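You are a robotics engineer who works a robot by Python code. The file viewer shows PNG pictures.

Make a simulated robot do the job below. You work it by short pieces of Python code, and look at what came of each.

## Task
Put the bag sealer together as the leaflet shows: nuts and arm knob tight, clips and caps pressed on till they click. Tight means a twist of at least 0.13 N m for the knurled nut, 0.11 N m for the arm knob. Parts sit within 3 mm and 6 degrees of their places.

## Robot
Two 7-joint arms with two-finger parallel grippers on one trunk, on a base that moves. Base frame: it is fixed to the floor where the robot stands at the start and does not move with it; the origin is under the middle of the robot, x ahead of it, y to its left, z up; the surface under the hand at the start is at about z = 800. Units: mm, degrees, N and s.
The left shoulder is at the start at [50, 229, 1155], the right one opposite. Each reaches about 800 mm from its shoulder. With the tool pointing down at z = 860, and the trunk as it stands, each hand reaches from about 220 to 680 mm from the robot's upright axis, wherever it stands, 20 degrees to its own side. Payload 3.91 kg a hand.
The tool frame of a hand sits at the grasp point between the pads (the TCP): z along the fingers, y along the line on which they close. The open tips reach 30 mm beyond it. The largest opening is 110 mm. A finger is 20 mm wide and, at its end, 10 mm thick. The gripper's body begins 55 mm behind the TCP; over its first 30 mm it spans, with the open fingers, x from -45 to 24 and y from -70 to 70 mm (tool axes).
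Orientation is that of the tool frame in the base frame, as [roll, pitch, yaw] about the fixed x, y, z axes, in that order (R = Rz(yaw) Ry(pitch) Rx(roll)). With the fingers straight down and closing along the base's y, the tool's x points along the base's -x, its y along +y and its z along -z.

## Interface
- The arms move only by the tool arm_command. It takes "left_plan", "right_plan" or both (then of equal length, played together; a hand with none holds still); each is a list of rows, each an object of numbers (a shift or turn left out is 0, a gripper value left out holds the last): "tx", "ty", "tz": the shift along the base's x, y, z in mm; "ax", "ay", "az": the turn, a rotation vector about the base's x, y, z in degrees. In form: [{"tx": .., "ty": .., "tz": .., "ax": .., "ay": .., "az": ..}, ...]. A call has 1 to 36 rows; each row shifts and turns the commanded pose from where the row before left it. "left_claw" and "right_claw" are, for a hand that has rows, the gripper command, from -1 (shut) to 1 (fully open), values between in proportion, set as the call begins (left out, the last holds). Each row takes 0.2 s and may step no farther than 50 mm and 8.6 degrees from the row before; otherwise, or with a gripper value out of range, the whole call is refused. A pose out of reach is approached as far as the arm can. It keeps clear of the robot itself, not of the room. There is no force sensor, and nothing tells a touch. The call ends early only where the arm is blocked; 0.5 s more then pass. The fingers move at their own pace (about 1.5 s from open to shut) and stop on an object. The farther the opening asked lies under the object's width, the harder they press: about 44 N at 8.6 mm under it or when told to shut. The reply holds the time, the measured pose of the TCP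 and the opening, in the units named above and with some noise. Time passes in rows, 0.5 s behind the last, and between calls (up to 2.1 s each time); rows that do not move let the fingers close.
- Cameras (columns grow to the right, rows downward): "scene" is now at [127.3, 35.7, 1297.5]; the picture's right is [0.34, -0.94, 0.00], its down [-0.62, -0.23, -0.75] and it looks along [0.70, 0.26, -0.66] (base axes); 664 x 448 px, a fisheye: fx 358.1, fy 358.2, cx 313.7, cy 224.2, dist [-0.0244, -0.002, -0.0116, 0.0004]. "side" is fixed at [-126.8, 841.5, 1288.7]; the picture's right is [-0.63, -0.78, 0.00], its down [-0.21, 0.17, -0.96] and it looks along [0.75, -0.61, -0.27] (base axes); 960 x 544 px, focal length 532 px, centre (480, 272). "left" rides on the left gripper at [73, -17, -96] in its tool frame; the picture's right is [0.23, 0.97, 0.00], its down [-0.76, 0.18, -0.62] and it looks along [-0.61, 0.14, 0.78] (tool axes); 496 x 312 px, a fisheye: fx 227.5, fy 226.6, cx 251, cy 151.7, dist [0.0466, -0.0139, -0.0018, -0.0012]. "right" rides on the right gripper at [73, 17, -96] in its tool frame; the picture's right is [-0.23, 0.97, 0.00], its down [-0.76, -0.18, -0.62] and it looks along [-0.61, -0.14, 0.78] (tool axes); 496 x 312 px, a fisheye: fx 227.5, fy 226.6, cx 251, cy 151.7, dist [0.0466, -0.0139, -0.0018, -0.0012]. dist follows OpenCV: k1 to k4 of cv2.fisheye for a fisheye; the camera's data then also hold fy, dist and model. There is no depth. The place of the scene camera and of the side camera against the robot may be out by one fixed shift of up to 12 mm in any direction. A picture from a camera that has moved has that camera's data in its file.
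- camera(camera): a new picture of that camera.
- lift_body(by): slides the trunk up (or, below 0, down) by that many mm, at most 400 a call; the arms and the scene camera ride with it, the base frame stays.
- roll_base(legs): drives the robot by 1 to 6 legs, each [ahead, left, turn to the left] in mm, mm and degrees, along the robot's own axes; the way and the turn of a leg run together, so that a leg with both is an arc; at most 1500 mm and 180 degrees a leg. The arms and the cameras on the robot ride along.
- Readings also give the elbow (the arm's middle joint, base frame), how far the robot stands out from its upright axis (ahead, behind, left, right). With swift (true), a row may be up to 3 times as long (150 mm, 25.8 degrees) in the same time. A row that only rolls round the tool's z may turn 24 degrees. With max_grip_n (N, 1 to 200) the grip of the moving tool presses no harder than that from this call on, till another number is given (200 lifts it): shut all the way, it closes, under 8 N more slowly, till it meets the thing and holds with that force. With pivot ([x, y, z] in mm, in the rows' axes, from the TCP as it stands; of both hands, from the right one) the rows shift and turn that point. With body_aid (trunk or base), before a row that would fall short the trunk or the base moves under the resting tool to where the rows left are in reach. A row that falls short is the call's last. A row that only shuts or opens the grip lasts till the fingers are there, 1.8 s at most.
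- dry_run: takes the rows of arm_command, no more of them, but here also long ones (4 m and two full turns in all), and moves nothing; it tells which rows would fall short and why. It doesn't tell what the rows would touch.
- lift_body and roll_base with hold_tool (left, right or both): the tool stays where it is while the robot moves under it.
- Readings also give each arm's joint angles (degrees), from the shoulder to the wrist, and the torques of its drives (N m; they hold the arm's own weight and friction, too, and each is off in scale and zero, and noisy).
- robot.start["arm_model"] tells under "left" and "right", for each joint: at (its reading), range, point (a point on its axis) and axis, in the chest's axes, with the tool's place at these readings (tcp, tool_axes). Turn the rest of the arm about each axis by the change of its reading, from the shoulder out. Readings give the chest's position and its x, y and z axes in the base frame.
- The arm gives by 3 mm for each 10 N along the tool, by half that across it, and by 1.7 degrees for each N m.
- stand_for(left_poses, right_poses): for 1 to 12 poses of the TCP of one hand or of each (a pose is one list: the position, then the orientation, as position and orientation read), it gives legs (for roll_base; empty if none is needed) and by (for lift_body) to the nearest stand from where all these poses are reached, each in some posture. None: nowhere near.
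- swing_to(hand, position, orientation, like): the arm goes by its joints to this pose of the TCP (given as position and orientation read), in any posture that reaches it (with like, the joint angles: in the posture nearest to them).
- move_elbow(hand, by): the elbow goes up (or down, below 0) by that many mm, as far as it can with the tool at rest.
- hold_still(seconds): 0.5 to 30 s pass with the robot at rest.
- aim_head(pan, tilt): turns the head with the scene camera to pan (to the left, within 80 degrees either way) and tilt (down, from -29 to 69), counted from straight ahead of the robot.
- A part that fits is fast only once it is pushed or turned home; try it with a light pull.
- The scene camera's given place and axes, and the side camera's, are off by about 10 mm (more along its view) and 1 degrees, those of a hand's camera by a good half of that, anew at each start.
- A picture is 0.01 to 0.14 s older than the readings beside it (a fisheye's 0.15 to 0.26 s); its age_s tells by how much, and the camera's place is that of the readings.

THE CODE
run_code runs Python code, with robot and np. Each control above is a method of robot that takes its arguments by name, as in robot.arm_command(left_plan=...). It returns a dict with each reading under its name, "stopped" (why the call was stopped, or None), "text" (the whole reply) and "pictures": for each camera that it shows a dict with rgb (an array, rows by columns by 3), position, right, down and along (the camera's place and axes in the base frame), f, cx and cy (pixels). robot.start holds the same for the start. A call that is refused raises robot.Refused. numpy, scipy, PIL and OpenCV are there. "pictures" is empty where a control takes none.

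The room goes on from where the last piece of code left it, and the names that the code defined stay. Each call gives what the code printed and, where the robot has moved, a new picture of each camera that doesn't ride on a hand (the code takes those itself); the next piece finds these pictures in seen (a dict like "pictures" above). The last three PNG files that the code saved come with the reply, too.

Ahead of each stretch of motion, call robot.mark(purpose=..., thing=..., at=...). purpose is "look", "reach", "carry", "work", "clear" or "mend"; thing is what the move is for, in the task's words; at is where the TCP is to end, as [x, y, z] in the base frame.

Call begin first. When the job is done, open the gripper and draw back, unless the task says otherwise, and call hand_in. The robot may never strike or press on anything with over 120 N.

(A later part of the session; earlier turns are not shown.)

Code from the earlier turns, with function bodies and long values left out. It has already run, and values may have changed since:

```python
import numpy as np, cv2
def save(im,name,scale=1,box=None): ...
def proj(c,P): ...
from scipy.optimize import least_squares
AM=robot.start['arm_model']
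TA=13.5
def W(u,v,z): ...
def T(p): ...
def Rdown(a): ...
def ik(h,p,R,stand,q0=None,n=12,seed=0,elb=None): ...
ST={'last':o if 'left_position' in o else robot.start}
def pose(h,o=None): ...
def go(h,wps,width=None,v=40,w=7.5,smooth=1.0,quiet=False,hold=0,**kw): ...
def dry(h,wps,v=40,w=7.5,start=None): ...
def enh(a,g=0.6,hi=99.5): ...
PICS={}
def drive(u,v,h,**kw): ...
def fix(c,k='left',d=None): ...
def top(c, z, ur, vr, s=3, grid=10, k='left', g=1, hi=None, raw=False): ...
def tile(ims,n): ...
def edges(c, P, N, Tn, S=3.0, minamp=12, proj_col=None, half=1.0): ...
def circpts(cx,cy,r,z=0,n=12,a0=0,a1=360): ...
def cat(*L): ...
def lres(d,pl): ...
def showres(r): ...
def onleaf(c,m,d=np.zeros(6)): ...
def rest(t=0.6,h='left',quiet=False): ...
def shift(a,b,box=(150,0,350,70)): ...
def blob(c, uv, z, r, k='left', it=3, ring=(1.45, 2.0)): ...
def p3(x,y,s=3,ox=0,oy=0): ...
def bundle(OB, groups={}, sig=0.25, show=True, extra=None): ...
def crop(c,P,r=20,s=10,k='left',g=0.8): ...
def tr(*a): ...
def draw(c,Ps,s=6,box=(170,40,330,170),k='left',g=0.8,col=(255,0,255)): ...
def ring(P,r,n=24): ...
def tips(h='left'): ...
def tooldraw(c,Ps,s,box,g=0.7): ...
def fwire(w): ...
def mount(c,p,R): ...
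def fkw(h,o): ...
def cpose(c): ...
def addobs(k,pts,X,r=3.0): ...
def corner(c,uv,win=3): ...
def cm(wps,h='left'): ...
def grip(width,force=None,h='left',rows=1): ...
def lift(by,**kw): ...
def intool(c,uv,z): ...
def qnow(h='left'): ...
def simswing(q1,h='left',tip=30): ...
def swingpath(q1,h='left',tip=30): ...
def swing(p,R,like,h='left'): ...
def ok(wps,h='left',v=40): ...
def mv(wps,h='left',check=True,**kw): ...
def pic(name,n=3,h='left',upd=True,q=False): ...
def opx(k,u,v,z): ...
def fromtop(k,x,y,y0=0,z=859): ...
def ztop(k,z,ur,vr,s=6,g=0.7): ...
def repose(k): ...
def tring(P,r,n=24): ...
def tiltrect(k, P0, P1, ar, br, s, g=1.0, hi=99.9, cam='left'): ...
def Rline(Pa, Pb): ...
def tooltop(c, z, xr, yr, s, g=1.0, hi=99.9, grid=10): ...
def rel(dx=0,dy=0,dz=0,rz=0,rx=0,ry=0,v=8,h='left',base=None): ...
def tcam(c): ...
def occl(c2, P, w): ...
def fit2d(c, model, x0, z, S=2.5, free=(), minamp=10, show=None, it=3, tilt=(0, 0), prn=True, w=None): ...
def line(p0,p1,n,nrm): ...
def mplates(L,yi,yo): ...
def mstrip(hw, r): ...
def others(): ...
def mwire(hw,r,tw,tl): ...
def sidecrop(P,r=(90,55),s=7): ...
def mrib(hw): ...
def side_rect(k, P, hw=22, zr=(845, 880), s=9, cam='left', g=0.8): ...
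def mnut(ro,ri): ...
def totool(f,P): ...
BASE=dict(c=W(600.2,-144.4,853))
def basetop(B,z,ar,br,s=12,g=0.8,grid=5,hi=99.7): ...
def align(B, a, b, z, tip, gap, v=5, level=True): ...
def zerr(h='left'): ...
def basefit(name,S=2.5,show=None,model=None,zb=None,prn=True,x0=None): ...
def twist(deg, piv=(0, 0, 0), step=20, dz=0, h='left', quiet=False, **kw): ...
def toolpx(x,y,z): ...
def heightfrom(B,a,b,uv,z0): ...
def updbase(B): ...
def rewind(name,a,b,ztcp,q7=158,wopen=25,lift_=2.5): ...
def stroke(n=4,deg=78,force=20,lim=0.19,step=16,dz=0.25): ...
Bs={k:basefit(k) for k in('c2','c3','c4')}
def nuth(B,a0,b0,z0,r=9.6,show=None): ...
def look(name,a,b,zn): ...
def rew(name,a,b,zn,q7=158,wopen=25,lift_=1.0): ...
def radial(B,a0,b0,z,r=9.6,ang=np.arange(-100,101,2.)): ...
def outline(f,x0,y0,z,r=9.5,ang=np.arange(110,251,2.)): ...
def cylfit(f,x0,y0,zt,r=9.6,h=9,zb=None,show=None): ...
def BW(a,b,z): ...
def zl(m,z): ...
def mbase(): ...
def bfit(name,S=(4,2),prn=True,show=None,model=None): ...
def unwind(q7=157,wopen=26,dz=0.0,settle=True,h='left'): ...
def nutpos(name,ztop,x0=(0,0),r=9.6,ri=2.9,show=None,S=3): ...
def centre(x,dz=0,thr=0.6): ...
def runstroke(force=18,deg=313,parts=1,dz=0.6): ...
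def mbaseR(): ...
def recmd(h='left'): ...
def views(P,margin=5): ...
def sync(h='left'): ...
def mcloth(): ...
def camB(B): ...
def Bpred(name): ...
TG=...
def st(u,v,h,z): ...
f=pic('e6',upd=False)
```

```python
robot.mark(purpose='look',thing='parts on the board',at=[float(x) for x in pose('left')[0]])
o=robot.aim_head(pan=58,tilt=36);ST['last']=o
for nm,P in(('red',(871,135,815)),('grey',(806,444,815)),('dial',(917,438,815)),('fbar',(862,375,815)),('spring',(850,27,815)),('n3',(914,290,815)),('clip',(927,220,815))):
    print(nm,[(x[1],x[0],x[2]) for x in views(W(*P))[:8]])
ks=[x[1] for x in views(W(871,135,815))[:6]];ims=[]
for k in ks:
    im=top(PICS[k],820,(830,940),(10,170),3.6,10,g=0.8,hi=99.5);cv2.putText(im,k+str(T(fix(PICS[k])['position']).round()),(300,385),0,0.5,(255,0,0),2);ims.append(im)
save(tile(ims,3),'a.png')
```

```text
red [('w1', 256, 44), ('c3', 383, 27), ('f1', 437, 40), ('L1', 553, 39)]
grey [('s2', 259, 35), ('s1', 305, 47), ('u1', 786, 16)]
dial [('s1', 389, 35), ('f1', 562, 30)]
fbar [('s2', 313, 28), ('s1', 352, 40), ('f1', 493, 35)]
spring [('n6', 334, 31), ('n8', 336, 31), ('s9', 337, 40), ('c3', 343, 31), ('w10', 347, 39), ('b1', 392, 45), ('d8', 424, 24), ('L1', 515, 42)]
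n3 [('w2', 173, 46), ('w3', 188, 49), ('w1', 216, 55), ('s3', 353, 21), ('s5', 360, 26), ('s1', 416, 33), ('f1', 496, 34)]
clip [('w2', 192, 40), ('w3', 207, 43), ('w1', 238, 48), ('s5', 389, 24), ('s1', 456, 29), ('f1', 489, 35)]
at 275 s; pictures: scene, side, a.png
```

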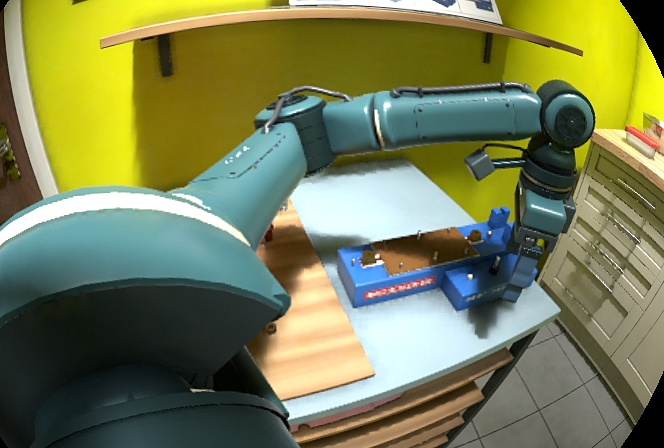

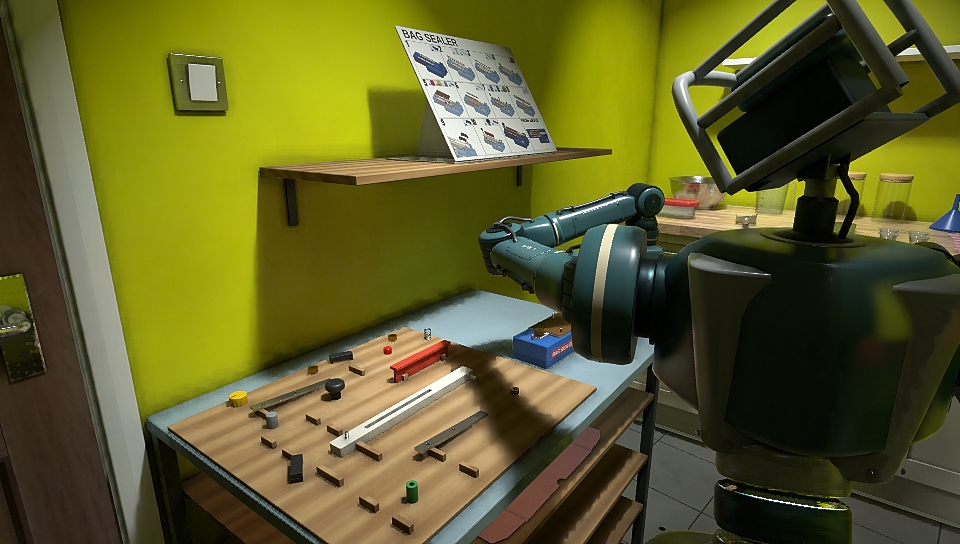

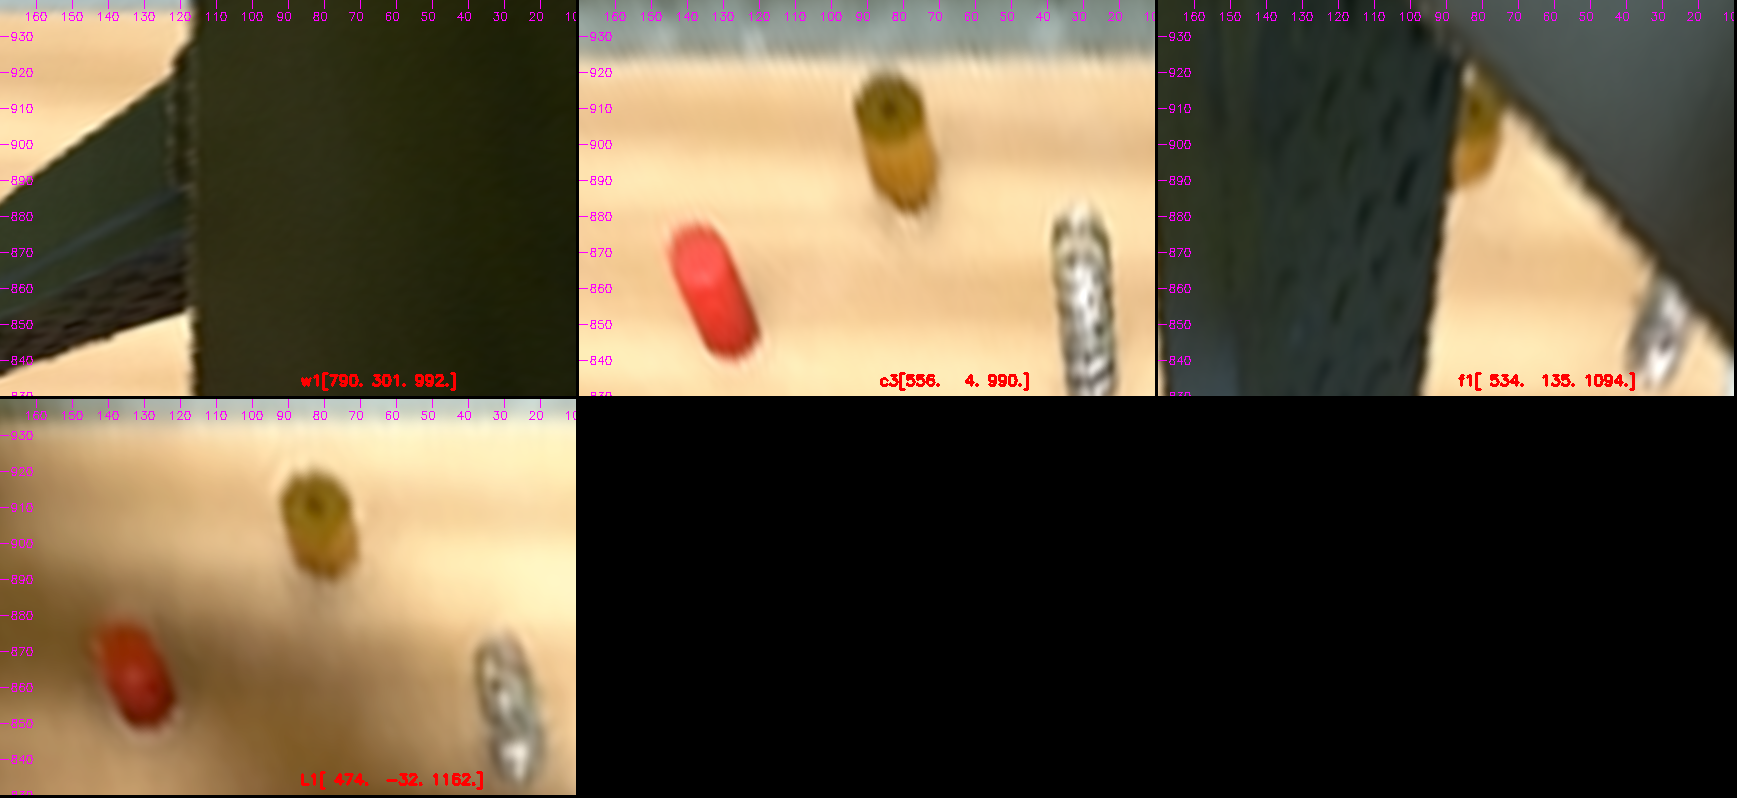

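```python
robot.mark(purpose='reach',thing='red lamp cap',at=[float(x) for x in W(868.5,136,843)])
wp=[(W(560,-110,925),Rdown(95)),(W(690,-5,905),Rdown(135)),(W(855,126,895),Rdown(178)),(W(868.5,136,882),Rdown(180),25),(W(868.5,136,864),Rdown(180),18)]
dry('left',cm(wp))
```

```text
every row is in reach
at 275 s; pictures: scene, side
```

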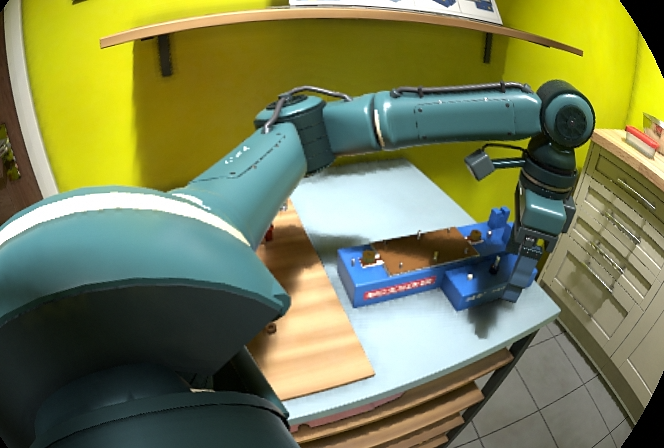

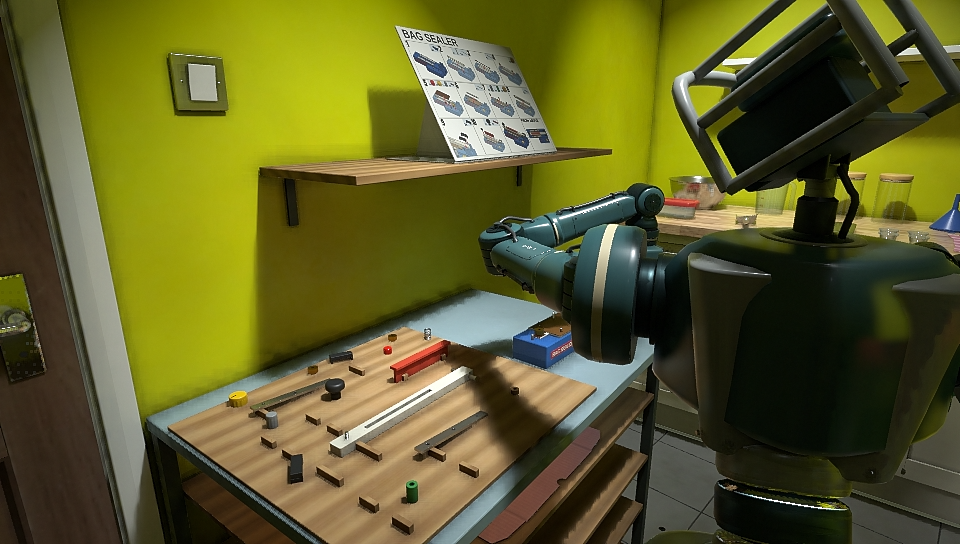

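```python
mv(wp,width=32,hold=3)
f=pic('g1');p,R=cpose(f);t=R.T@(W(868.5,136,820.3)-p);print(t)
save(enh(f['rgb'],0.8),'a.png',3);save(tile([tooltop(f,t[2],(-20,20),(-20,20),14,g=0.7,grid=5),tooltop(f,t[2]+12,(-20,20),(-20,20),14,g=0.7,grid=5)],2),'b.png')
```

```text
t=279.7 uvz=[867.8 136.7 862.8] err=[-0.4 -0.1 -1. ] rerr=[0.0, 0.2, 0.0] yaw=-180.00 w=32.3 q=[71.3, 101.8, -78.5, 74.2, 95.7, -84.5, 46.6] elb=[ 649.7  342.4 1082.9] tq=[3.27, 7.11, 5.3, -0.3, -0.01, -0.13, 0.03] stop=None
[g1] uvz=[868.3, 135.95, 862.95] yaw=179.95 lean(u,v)=[-0.15, -0.04] off=[ 0.1 -0.8 -0.8] cam-read=[ 0.7 -0.5  0.1]
[-0.3  0.1 42.6]
at 280 s; pictures: scene, side, a.png, b.png
```

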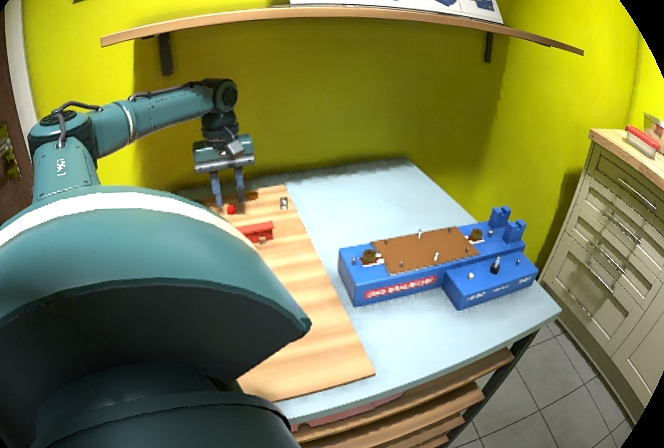

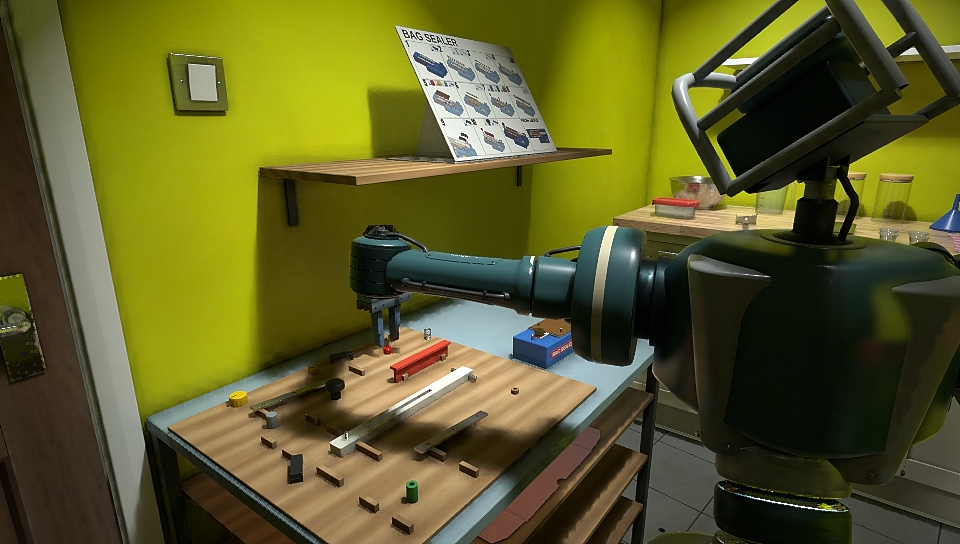

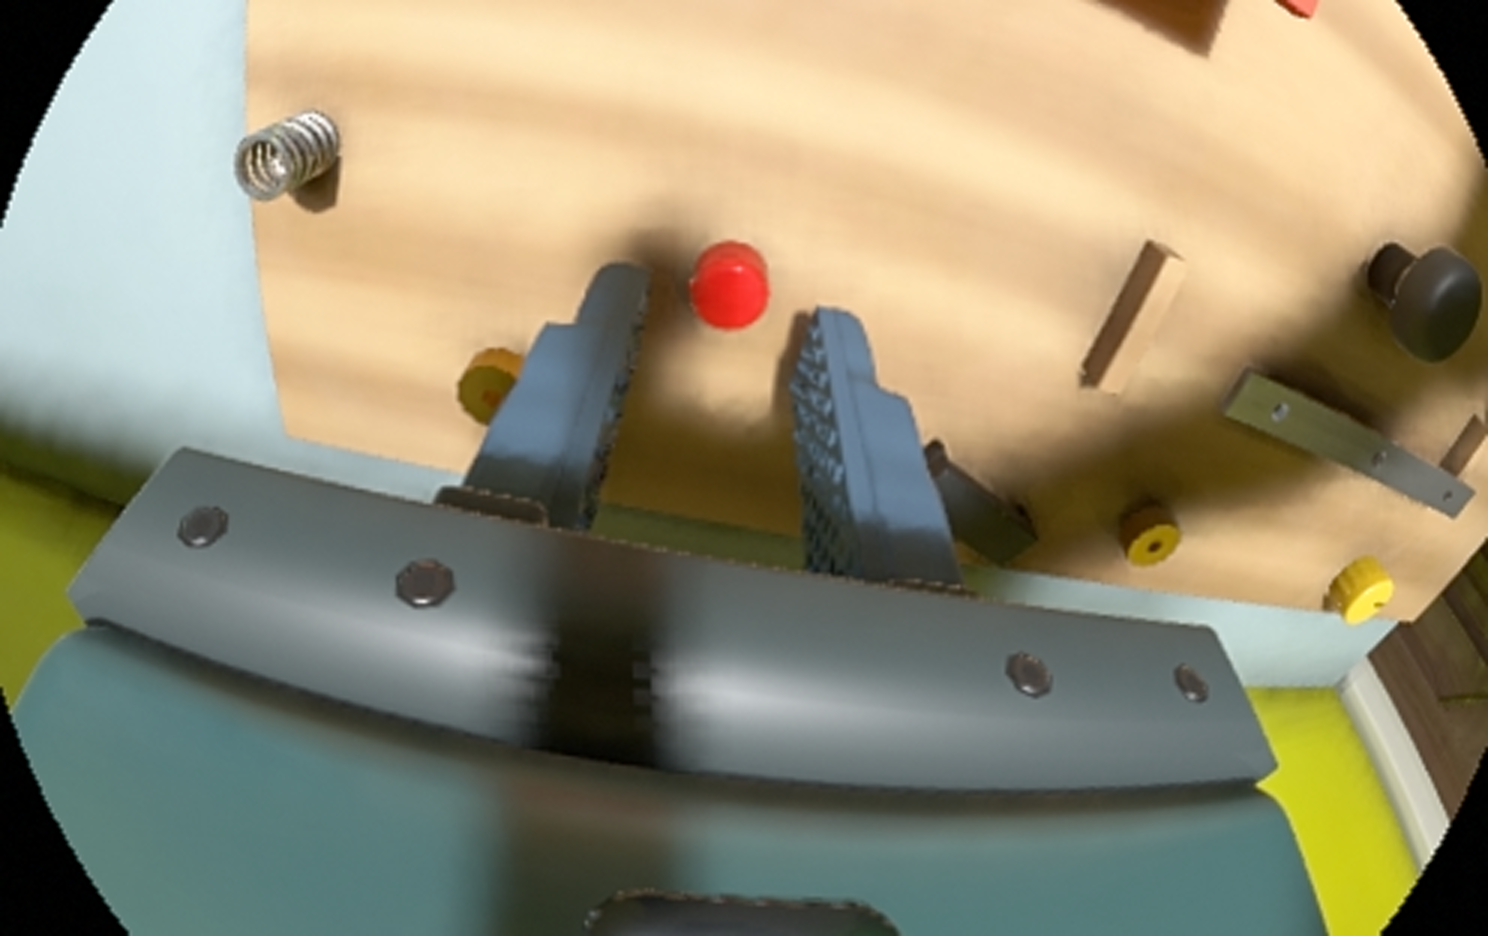

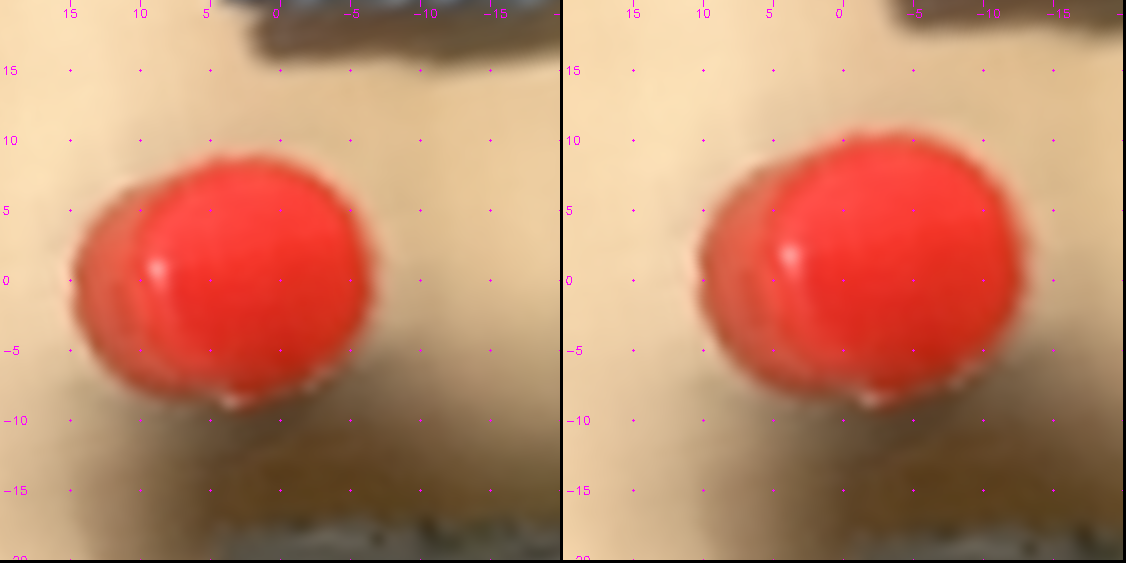

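```python
def cylsil(f,x0,y0,zb,r,h,S=2.5,fixr=False,fixh=False,show=None,near=(-85,60),far=(85,250),minamp=5,prn=True):
    c2=tcam(f);x=np.array([x0,y0,r,h],float)
    def put(x): return cat(circpts(x[0],x[1],x[2],z=zb,n=24,a0=near[0],a1=near[1]),circpts(x[0],x[1],x[2],z=zb-x[3],n=28,a0=far[0],a1=far[1]))
    for it in range(3):
        P,N,Tn=put(x);M,n2,okk,off=edges(c2,P,N,Tn,S if it==0 else 1.2,minamp)
        s=least_squares(lambda y:np.r_[((proj(c2,put(y)[0])-M)*n2).sum(1)[okk]/0.2,(y[2]-r)/(0.01 if fixr else 2),(y[3]-h)/(0.01 if fixh else 5)],x,loss='cauchy');x=s.x
    if show is not None: show.append(put(x)[0][okk])
    if prn: print('cyl x,y,r,h',x.round(2).tolist(),'n',okk.sum())
    return x
sh=[];x=cylsil(f,1.5,0.1,t[2]+12,8.5,11,show=sh)
save(tooldraw(f,sh[0],10,(215,65,275,125)),'a.png')
```

```text
cyl x,y,r,h [1.98, 0.33, 8.5, 12.23] n 50
at 280 s; pictures: a.png
```

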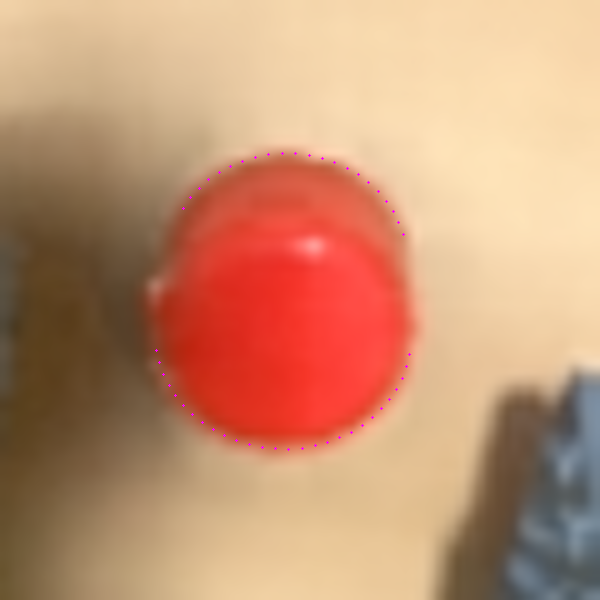

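```python
go('left',[rel(2.0,0.3,8,v=12),rel(2.0,0.3,21.1,v=10)],quiet=True)
go('left',[],width=0,hold=1,max_grip_n=30)
zg=pose('left')[0][2]
robot.mark(purpose='carry',thing='red lamp cap',at=[float(x) for x in BW(-44.8,-70,874)])
yw=180-BASE['th']
L_=BW(-44.8,-70,888)
mv([(W(866,136,878),None,22),(W(830,105,897),None),(W(690,-25,906),Rdown(179)),(W(640,-78,918),Rdown(178)),(L_+W(14,14,27),Rdown(yw)),(L_+W(0,0,14),Rdown(yw),18),(L_,Rdown(yw),12)],hold=3)
f=pic('g2');save(enh(f['rgb'],0.9),'a.png',3)
Bp=Bpred('g2');save(tile([basetop(Bp,840.4,(-190,-5),(-110,-35),s=6,grid=10),basetop(Bs['u1'],840.4,(-190,-5),(-110,-35),s=6,grid=10)],1),'b.png')
```

```text
t=281.7 uvz=[866.1 135.7 840.8] err=[-0.1 -1.4 -1.9] rerr=[-0.1, 0.2, -0.1] yaw=179.90 w=16.7 q=[69.8, 101.5, -81.6, 74.2, 97.1, -80.2, 46.6] elb=[ 650.7  336.6 1078.9] tq=[2.7, 7.31, 5.03, -0.64, 0.12, 0.04, -0.02] stop=None
t=285.8 uvz=[ 525.9 -187.1  886.9] err=[-1.6 -0.4 -1.9] rerr=[0.06, 0.04, 0.24] yaw=177.80 w=16.7 q=[81.2, 52.5, -75.4, 96.4, 85.3, -98.1, 114.9] elb=[ 644.2   85.7 1038.8] tq=[12.82, 0.87, 5.55, 0.92, 0.05, -0.02, -0.01] stop=None
[g2] uvz=[526.16, -188.33, 887.06] yaw=177.80 lean(u,v)=[0.18, -0.02] off=[-1.4 -1.5 -1.8] cam-read=[ 0.1 -1.4  0.1]
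at 286 s; pictures: scene, side, a.png, b.png
```

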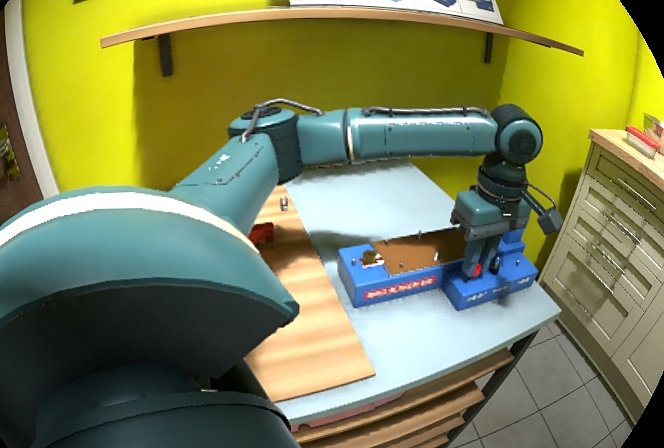

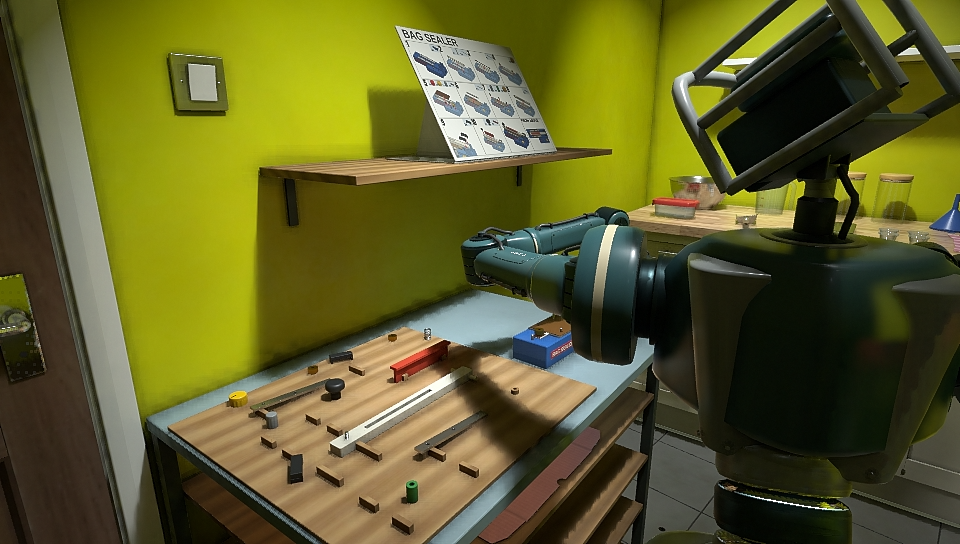

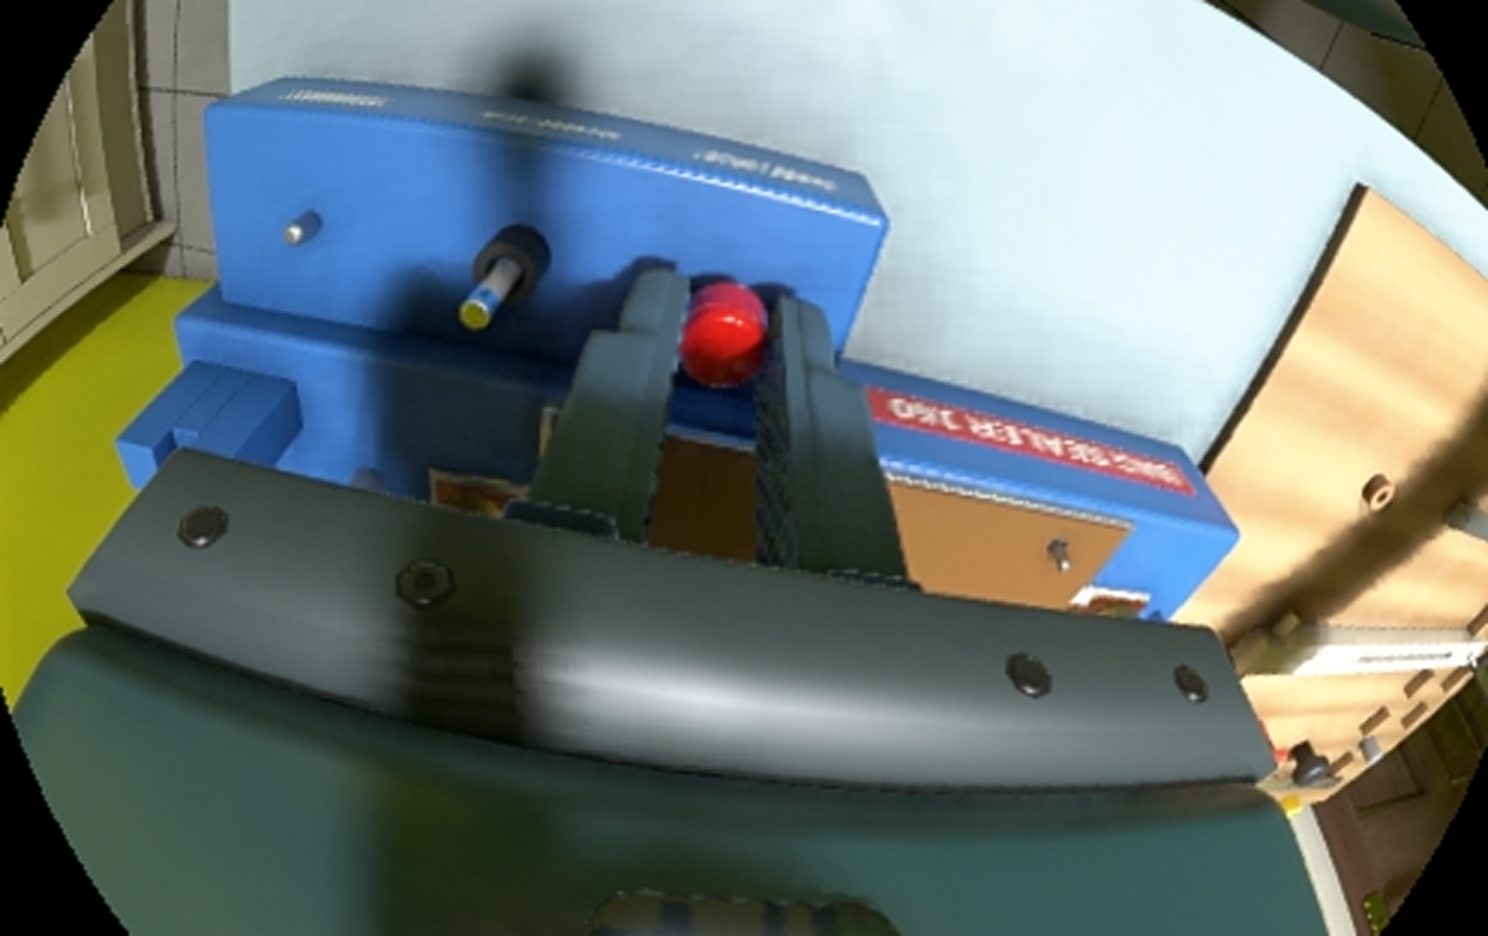

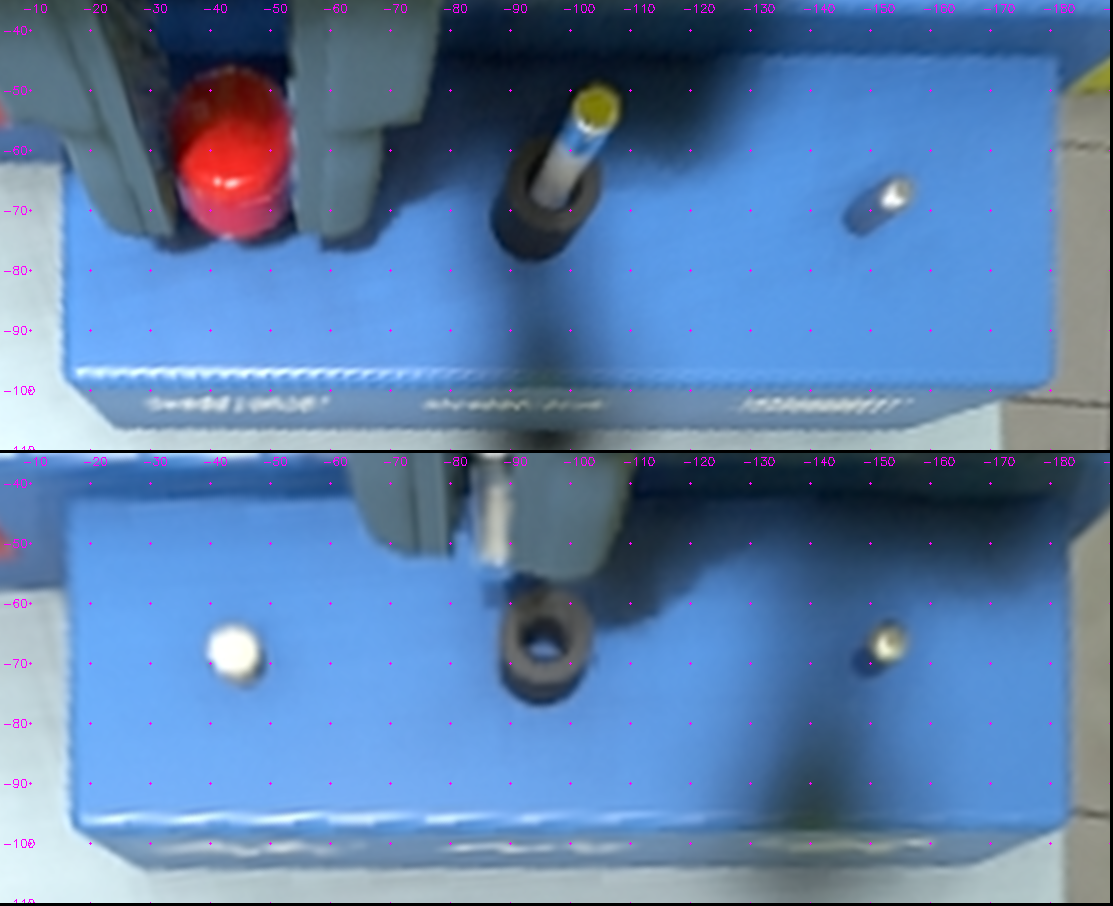

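```python
x=cylsil(f,0,0,32.8,8.5,12.2,fixr=True,near=(-60,35),far=(125,215))
t=Bp(-44.2,-71.2,845);d=t[:2]-x[:2];print(t,d)
sync();z0=pose('left')[0][2]
go('left',[rel(d[0],d[1],3,v=4),rel(d[0],d[1],z0-874.5,v=3.5)],hold=2)
```

```text
cyl x,y,r,h [0.82, -0.15, 8.5, 13.38] n 51
[-0.2  1.4 42.1] [-1.   1.5]
t=287.3 uvz=[ 528.5 -185.6  878.3] err=[1.5 0.1 3.8] rerr=[-0.24, 0.16, -0.06] yaw=177.50 w=16.7 q=[79.9, 53.2, -75.6, 96.8, 84.7, -96.7, 114.4] elb=[ 645.4   91.2 1032.6] tq=[10.78, 2.39, 4.51, 0.03, -0.43, -0.25, 0.0] stop=None
at 287 s; pictures: scene, side
```

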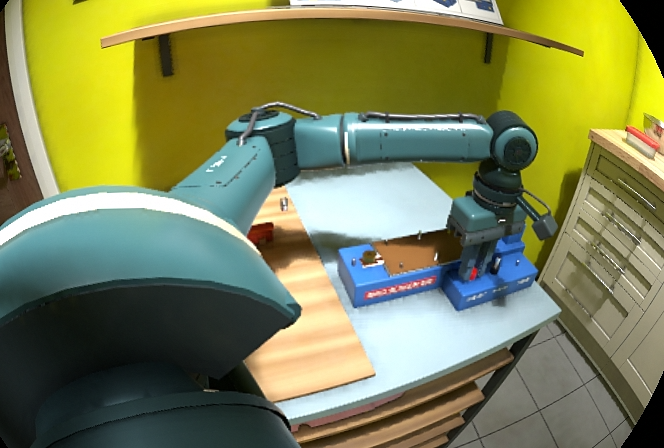

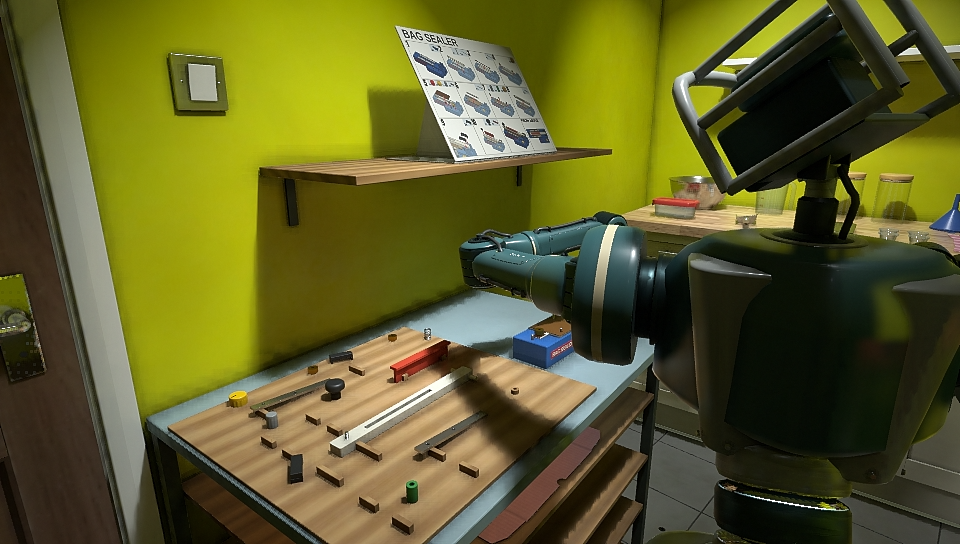

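```python
f=pic('g3',upd=False)
def mdeck(): return cat(zl(line((-16.4,-92),(-16.4,-62),14,(1,0)),0),zl(line((-183,-92),(-183,-52),14,(-1,0)),0),zl(line((-120,-42.3),(-178,-42.3),20,(0,1)),0),circpts(-95.1,-69.8,7.3,n=14,a0=190,a1=340))
def deckfit(name,show=None,S=(3,1.5)):
    keep=dict(BASE)
    for s_ in S:
        B=basefit(name,S=s_,model=mdeck,zb=840.4,prn=s_==S[-1],show=show if s_==S[-1] else None);updbase(B)
    BASE.update(keep);Bs[name]=B;return B
for k in('g2','g3'):
    sh=[];B=deckfit(k,show=sh);print(k,B(-45.1,-69.8,845))
x=cylsil(f,0.8,-0.15,32.8,8.5,13,fixr=True,near=(-60,35),far=(125,215),show=sh)
save(tooldraw(f,np.vstack(sh),4,(40,10,340,170)),'a.png');save(basetop(B,840.4,(-190,-5),(-110,-35),s=6,grid=10),'b.png')
```

```text
[g3] uvz=[528.93, -186.03, 878.44] yaw=177.64 lean(u,v)=[0.02, -0.2] off=[ 1.9 -0.4  3.9] cam-read=[0.6 0.1 0.1]
  [g2] base centre [598.77, -145.27, 855.2] turn vs table 2.92
fit [-70.75, 45.8, 90.72] +- [0.19, 0.11, 0.08] n 46 med px 0.1
  [g2] base centre [598.76, -145.29, 855.2] turn vs table 2.92
g2 [-0.4  1.6 42.1]
  [g3] base centre [599.44, -145.0, 855.2] turn vs table 2.82
fit [-68.67, 44.13, 90.44] +- [0.24, 0.15, 0.1] n 54 med px 0.14
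  [g3] base centre [599.37, -144.9, 855.2] turn vs table 2.79
g3 [ 1.5 -0.5 33.4]
cyl x,y,r,h [0.9, -0.79, 8.5, 13.18] n 51
at 287 s; pictures: a.png, b.png
```

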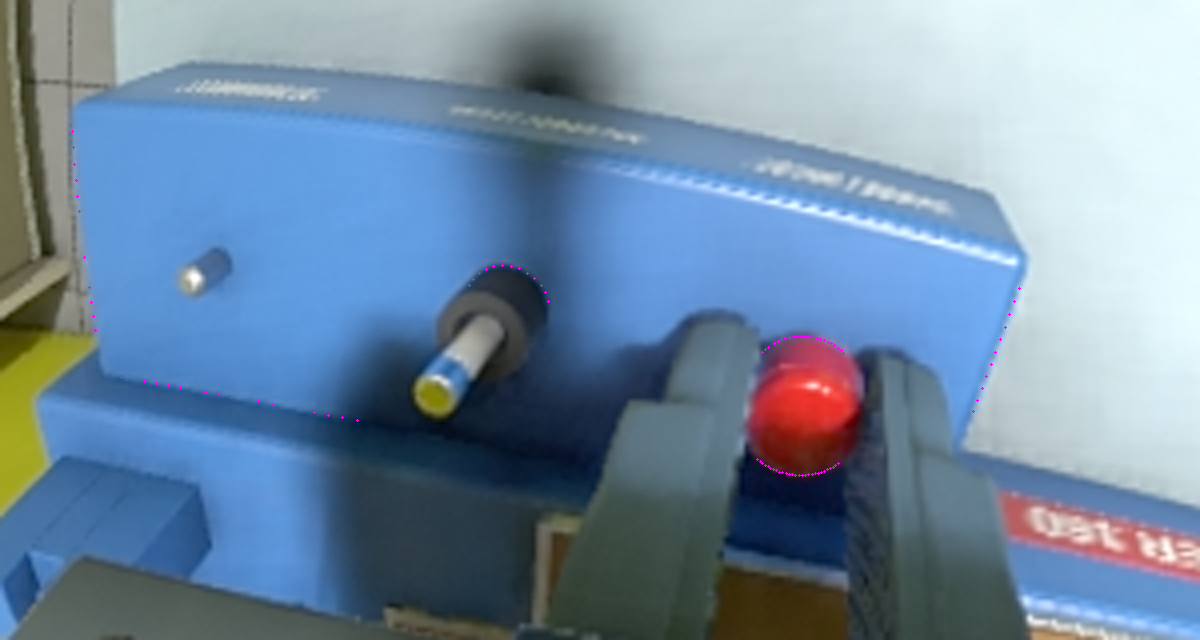

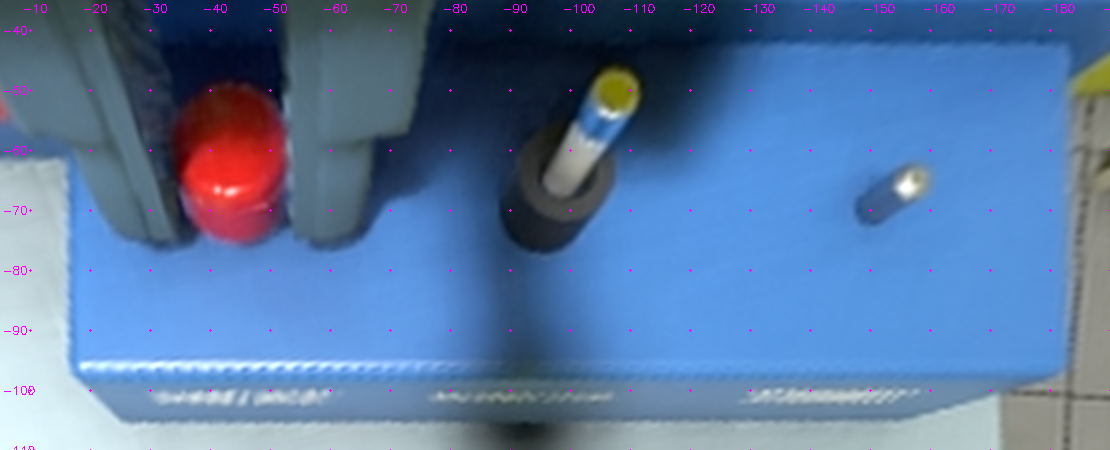

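```python
robot.mark(purpose='work',thing='red lamp cap',at=[float(x) for x in BW(-45,-70,873)])
go('left',[rel(0.7,0.3,0,v=0.8)],hold=2)
```

```text
t=288.1 uvz=[ 527.8 -184.4  876. ] err=[1.5 0.9 1.5] rerr=[-0.24, 0.16, -0.06] yaw=177.50 w=16.7 q=[79.8, 53.2, -75.7, 97.0, 84.5, -96.6, 114.6] elb=[ 645.4   91.2 1032.6] tq=[11.6, 3.03, 4.84, 0.34, -0.18, -0.68, -0.01] stop=None
at 288 s; pictures: scene, side
```

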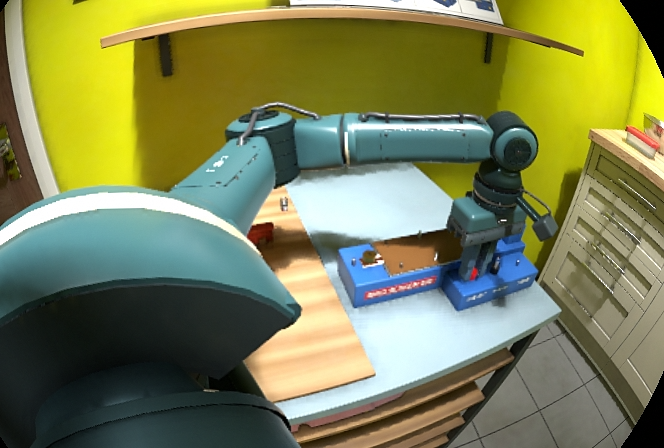

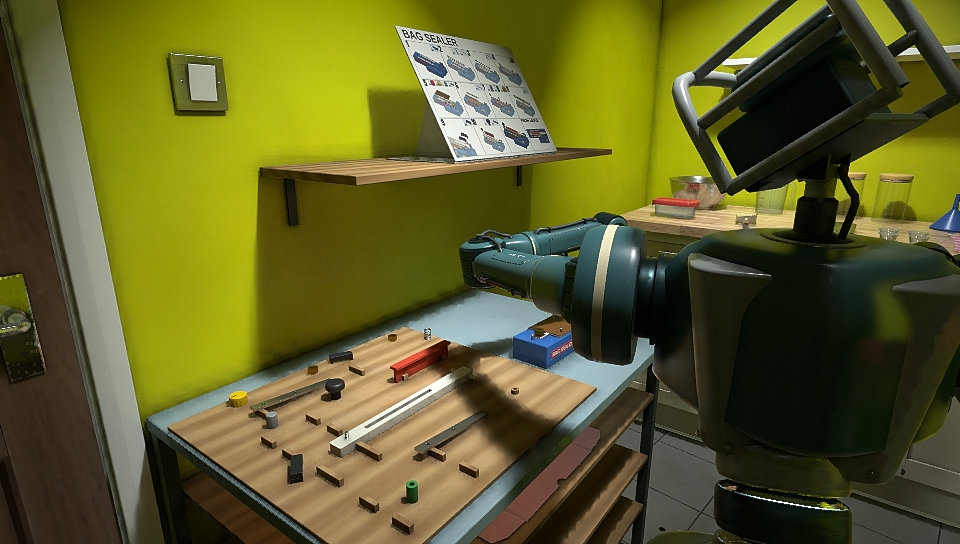

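```python
go('left',[rel(0,0,4,v=2)],hold=1,max_grip_n=40,width=0)
go('left',[rel(0,0,4,v=2)],hold=2)
f=pic('g4',upd=False);sh=[];B=deckfit('g4',show=sh);print(B(-45.1,-69.8,840.4))
x=cylsil(f,0.8,-0.15,32.8,8.5,13,fixr=True,near=(-60,35),far=(125,215),show=sh)
save(tooldraw(f,np.vstack(sh),6,(140,40,340,170)),'a.png')
```

```text
t=288.9 uvz=[ 527.7 -185.9  873.4] err=[ 1.3 -0.6  2.9] rerr=[-0.14, 0.15, -0.06] yaw=177.50 w=16.7 q=[79.4, 53.0, -75.8, 96.8, 84.2, -96.3, 114.6] elb=[ 645.5   89.6 1030.8] tq=[11.63, 2.49, 5.01, 0.71, -0.02, -0.85, -0.04] stop=None
t=290.0 uvz=[ 527.8 -185.8  873.4] err=[ 1.5 -0.5  6.9] rerr=[-0.34, 0.16, -0.06] yaw=177.50 w=16.7 q=[79.2, 53.0, -75.7, 96.7, 84.2, -96.1, 114.4] elb=[ 645.5   89.6 1030.8] tq=[8.32, 3.17, 2.99, 0.09, -0.36, -0.51, -0.02] stop=None
[g4] uvz=[528.32, -186.57, 872.65] yaw=177.66 lean(u,v)=[0.05, -0.3] off=[ 2.  -1.2  6.1] cam-read=[ 0.7 -0.4 -1.7]
  [g4] base centre [599.78, -144.93, 855.2] turn vs table 2.81
fit [-69.64, 44.69, 90.46] +- [0.23, 0.14, 0.09] n 55 med px 0.14
  [g4] base centre [599.76, -144.92, 855.2] turn vs table 2.8
[ 0.5  0.2 32.2]
cyl x,y,r,h [0.59, -0.31, 8.5, 12.74] n 52
at 290 s; pictures: scene, side, a.png
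```

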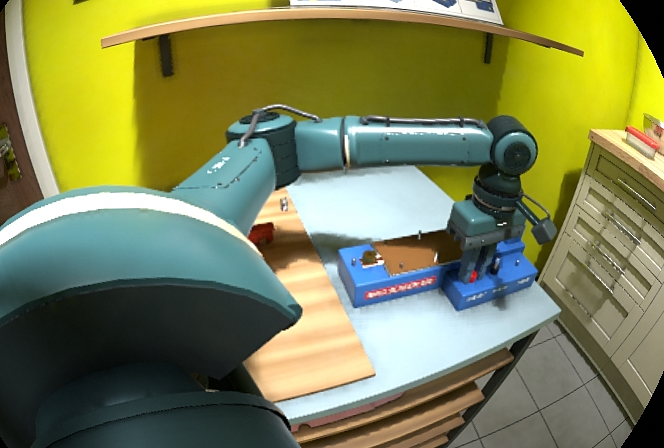

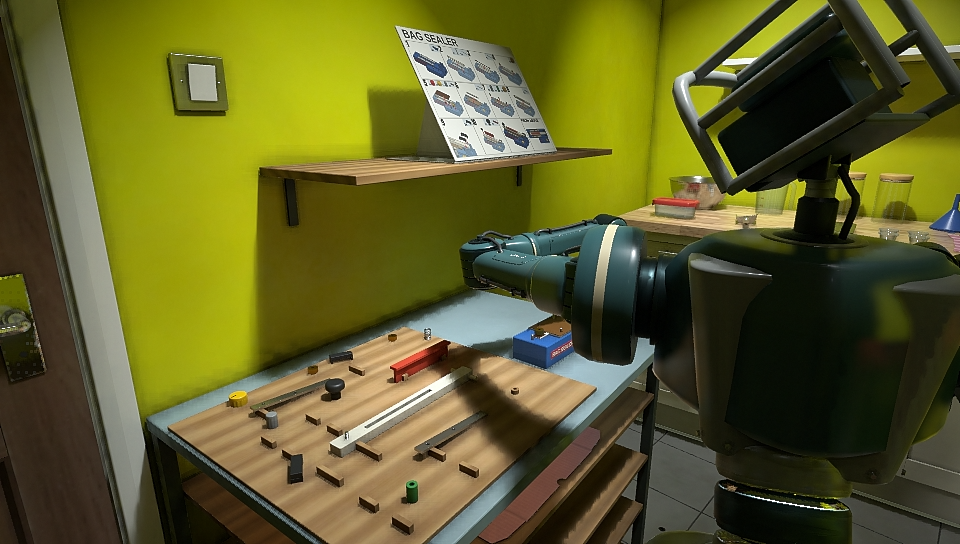

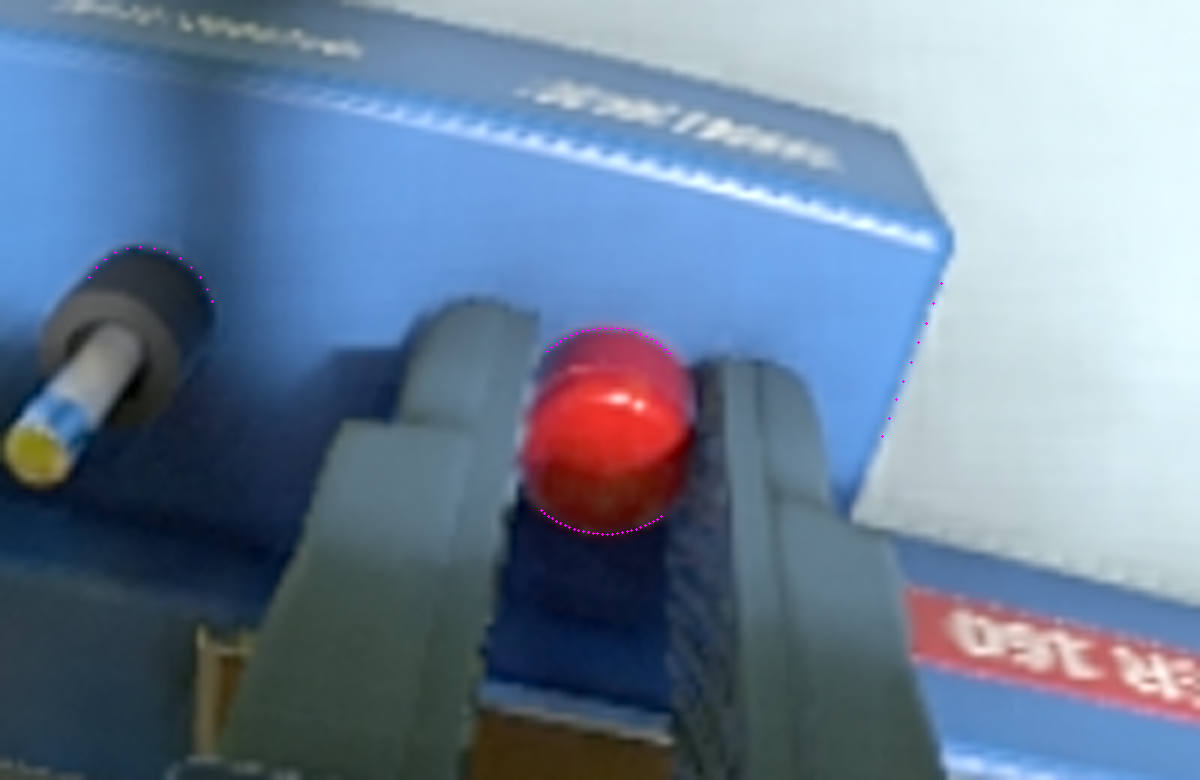

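```python
go('left',[rel(0,0,-5.5,v=3)],hold=1,max_grip_n=3,width=0)
go('left',[rel(0,0,-6,v=3)],hold=2)
f=pic('g5',upd=False);sh=[]
save(tooldraw(f,np.zeros((1,3)),6,(140,40,340,170)),'a.png')
```

```text
t=290.9 uvz=[ 528.1 -185.8  872.9] err=[ 1.8 -0.5  0.9] rerr=[-0.22, 0.46, -0.16] yaw=177.40 w=17.1 q=[79.2, 53.2, -75.6, 96.8, 84.3, -96.2, 114.3] elb=[ 645.5   89.6 1030.8] tq=[12.26, 4.39, 5.27, 0.29, -0.1, -1.64, 0.03] stop=None
t=292.0 uvz=[ 528.2 -185.9  878.8] err=[ 1.9 -0.6  0.8] rerr=[-0.24, 0.06, 0.14] yaw=177.70 w=17.3 q=[79.7, 53.0, -75.4, 96.8, 84.5, -97.0, 114.5] elb=[ 647.1   89.6 1031.1] tq=[13.82, 2.65, 5.85, 1.68, 0.78, -1.25, 0.02] stop=None
[g5] uvz=[529.39, -186.42, 878.1] yaw=177.64 lean(u,v)=[0.17, -0.07] off=[ 3.1 -1.1  0.1] cam-read=[ 2.1  0.  -1.6]
at 292 s; pictures: scene, side, a.png
```

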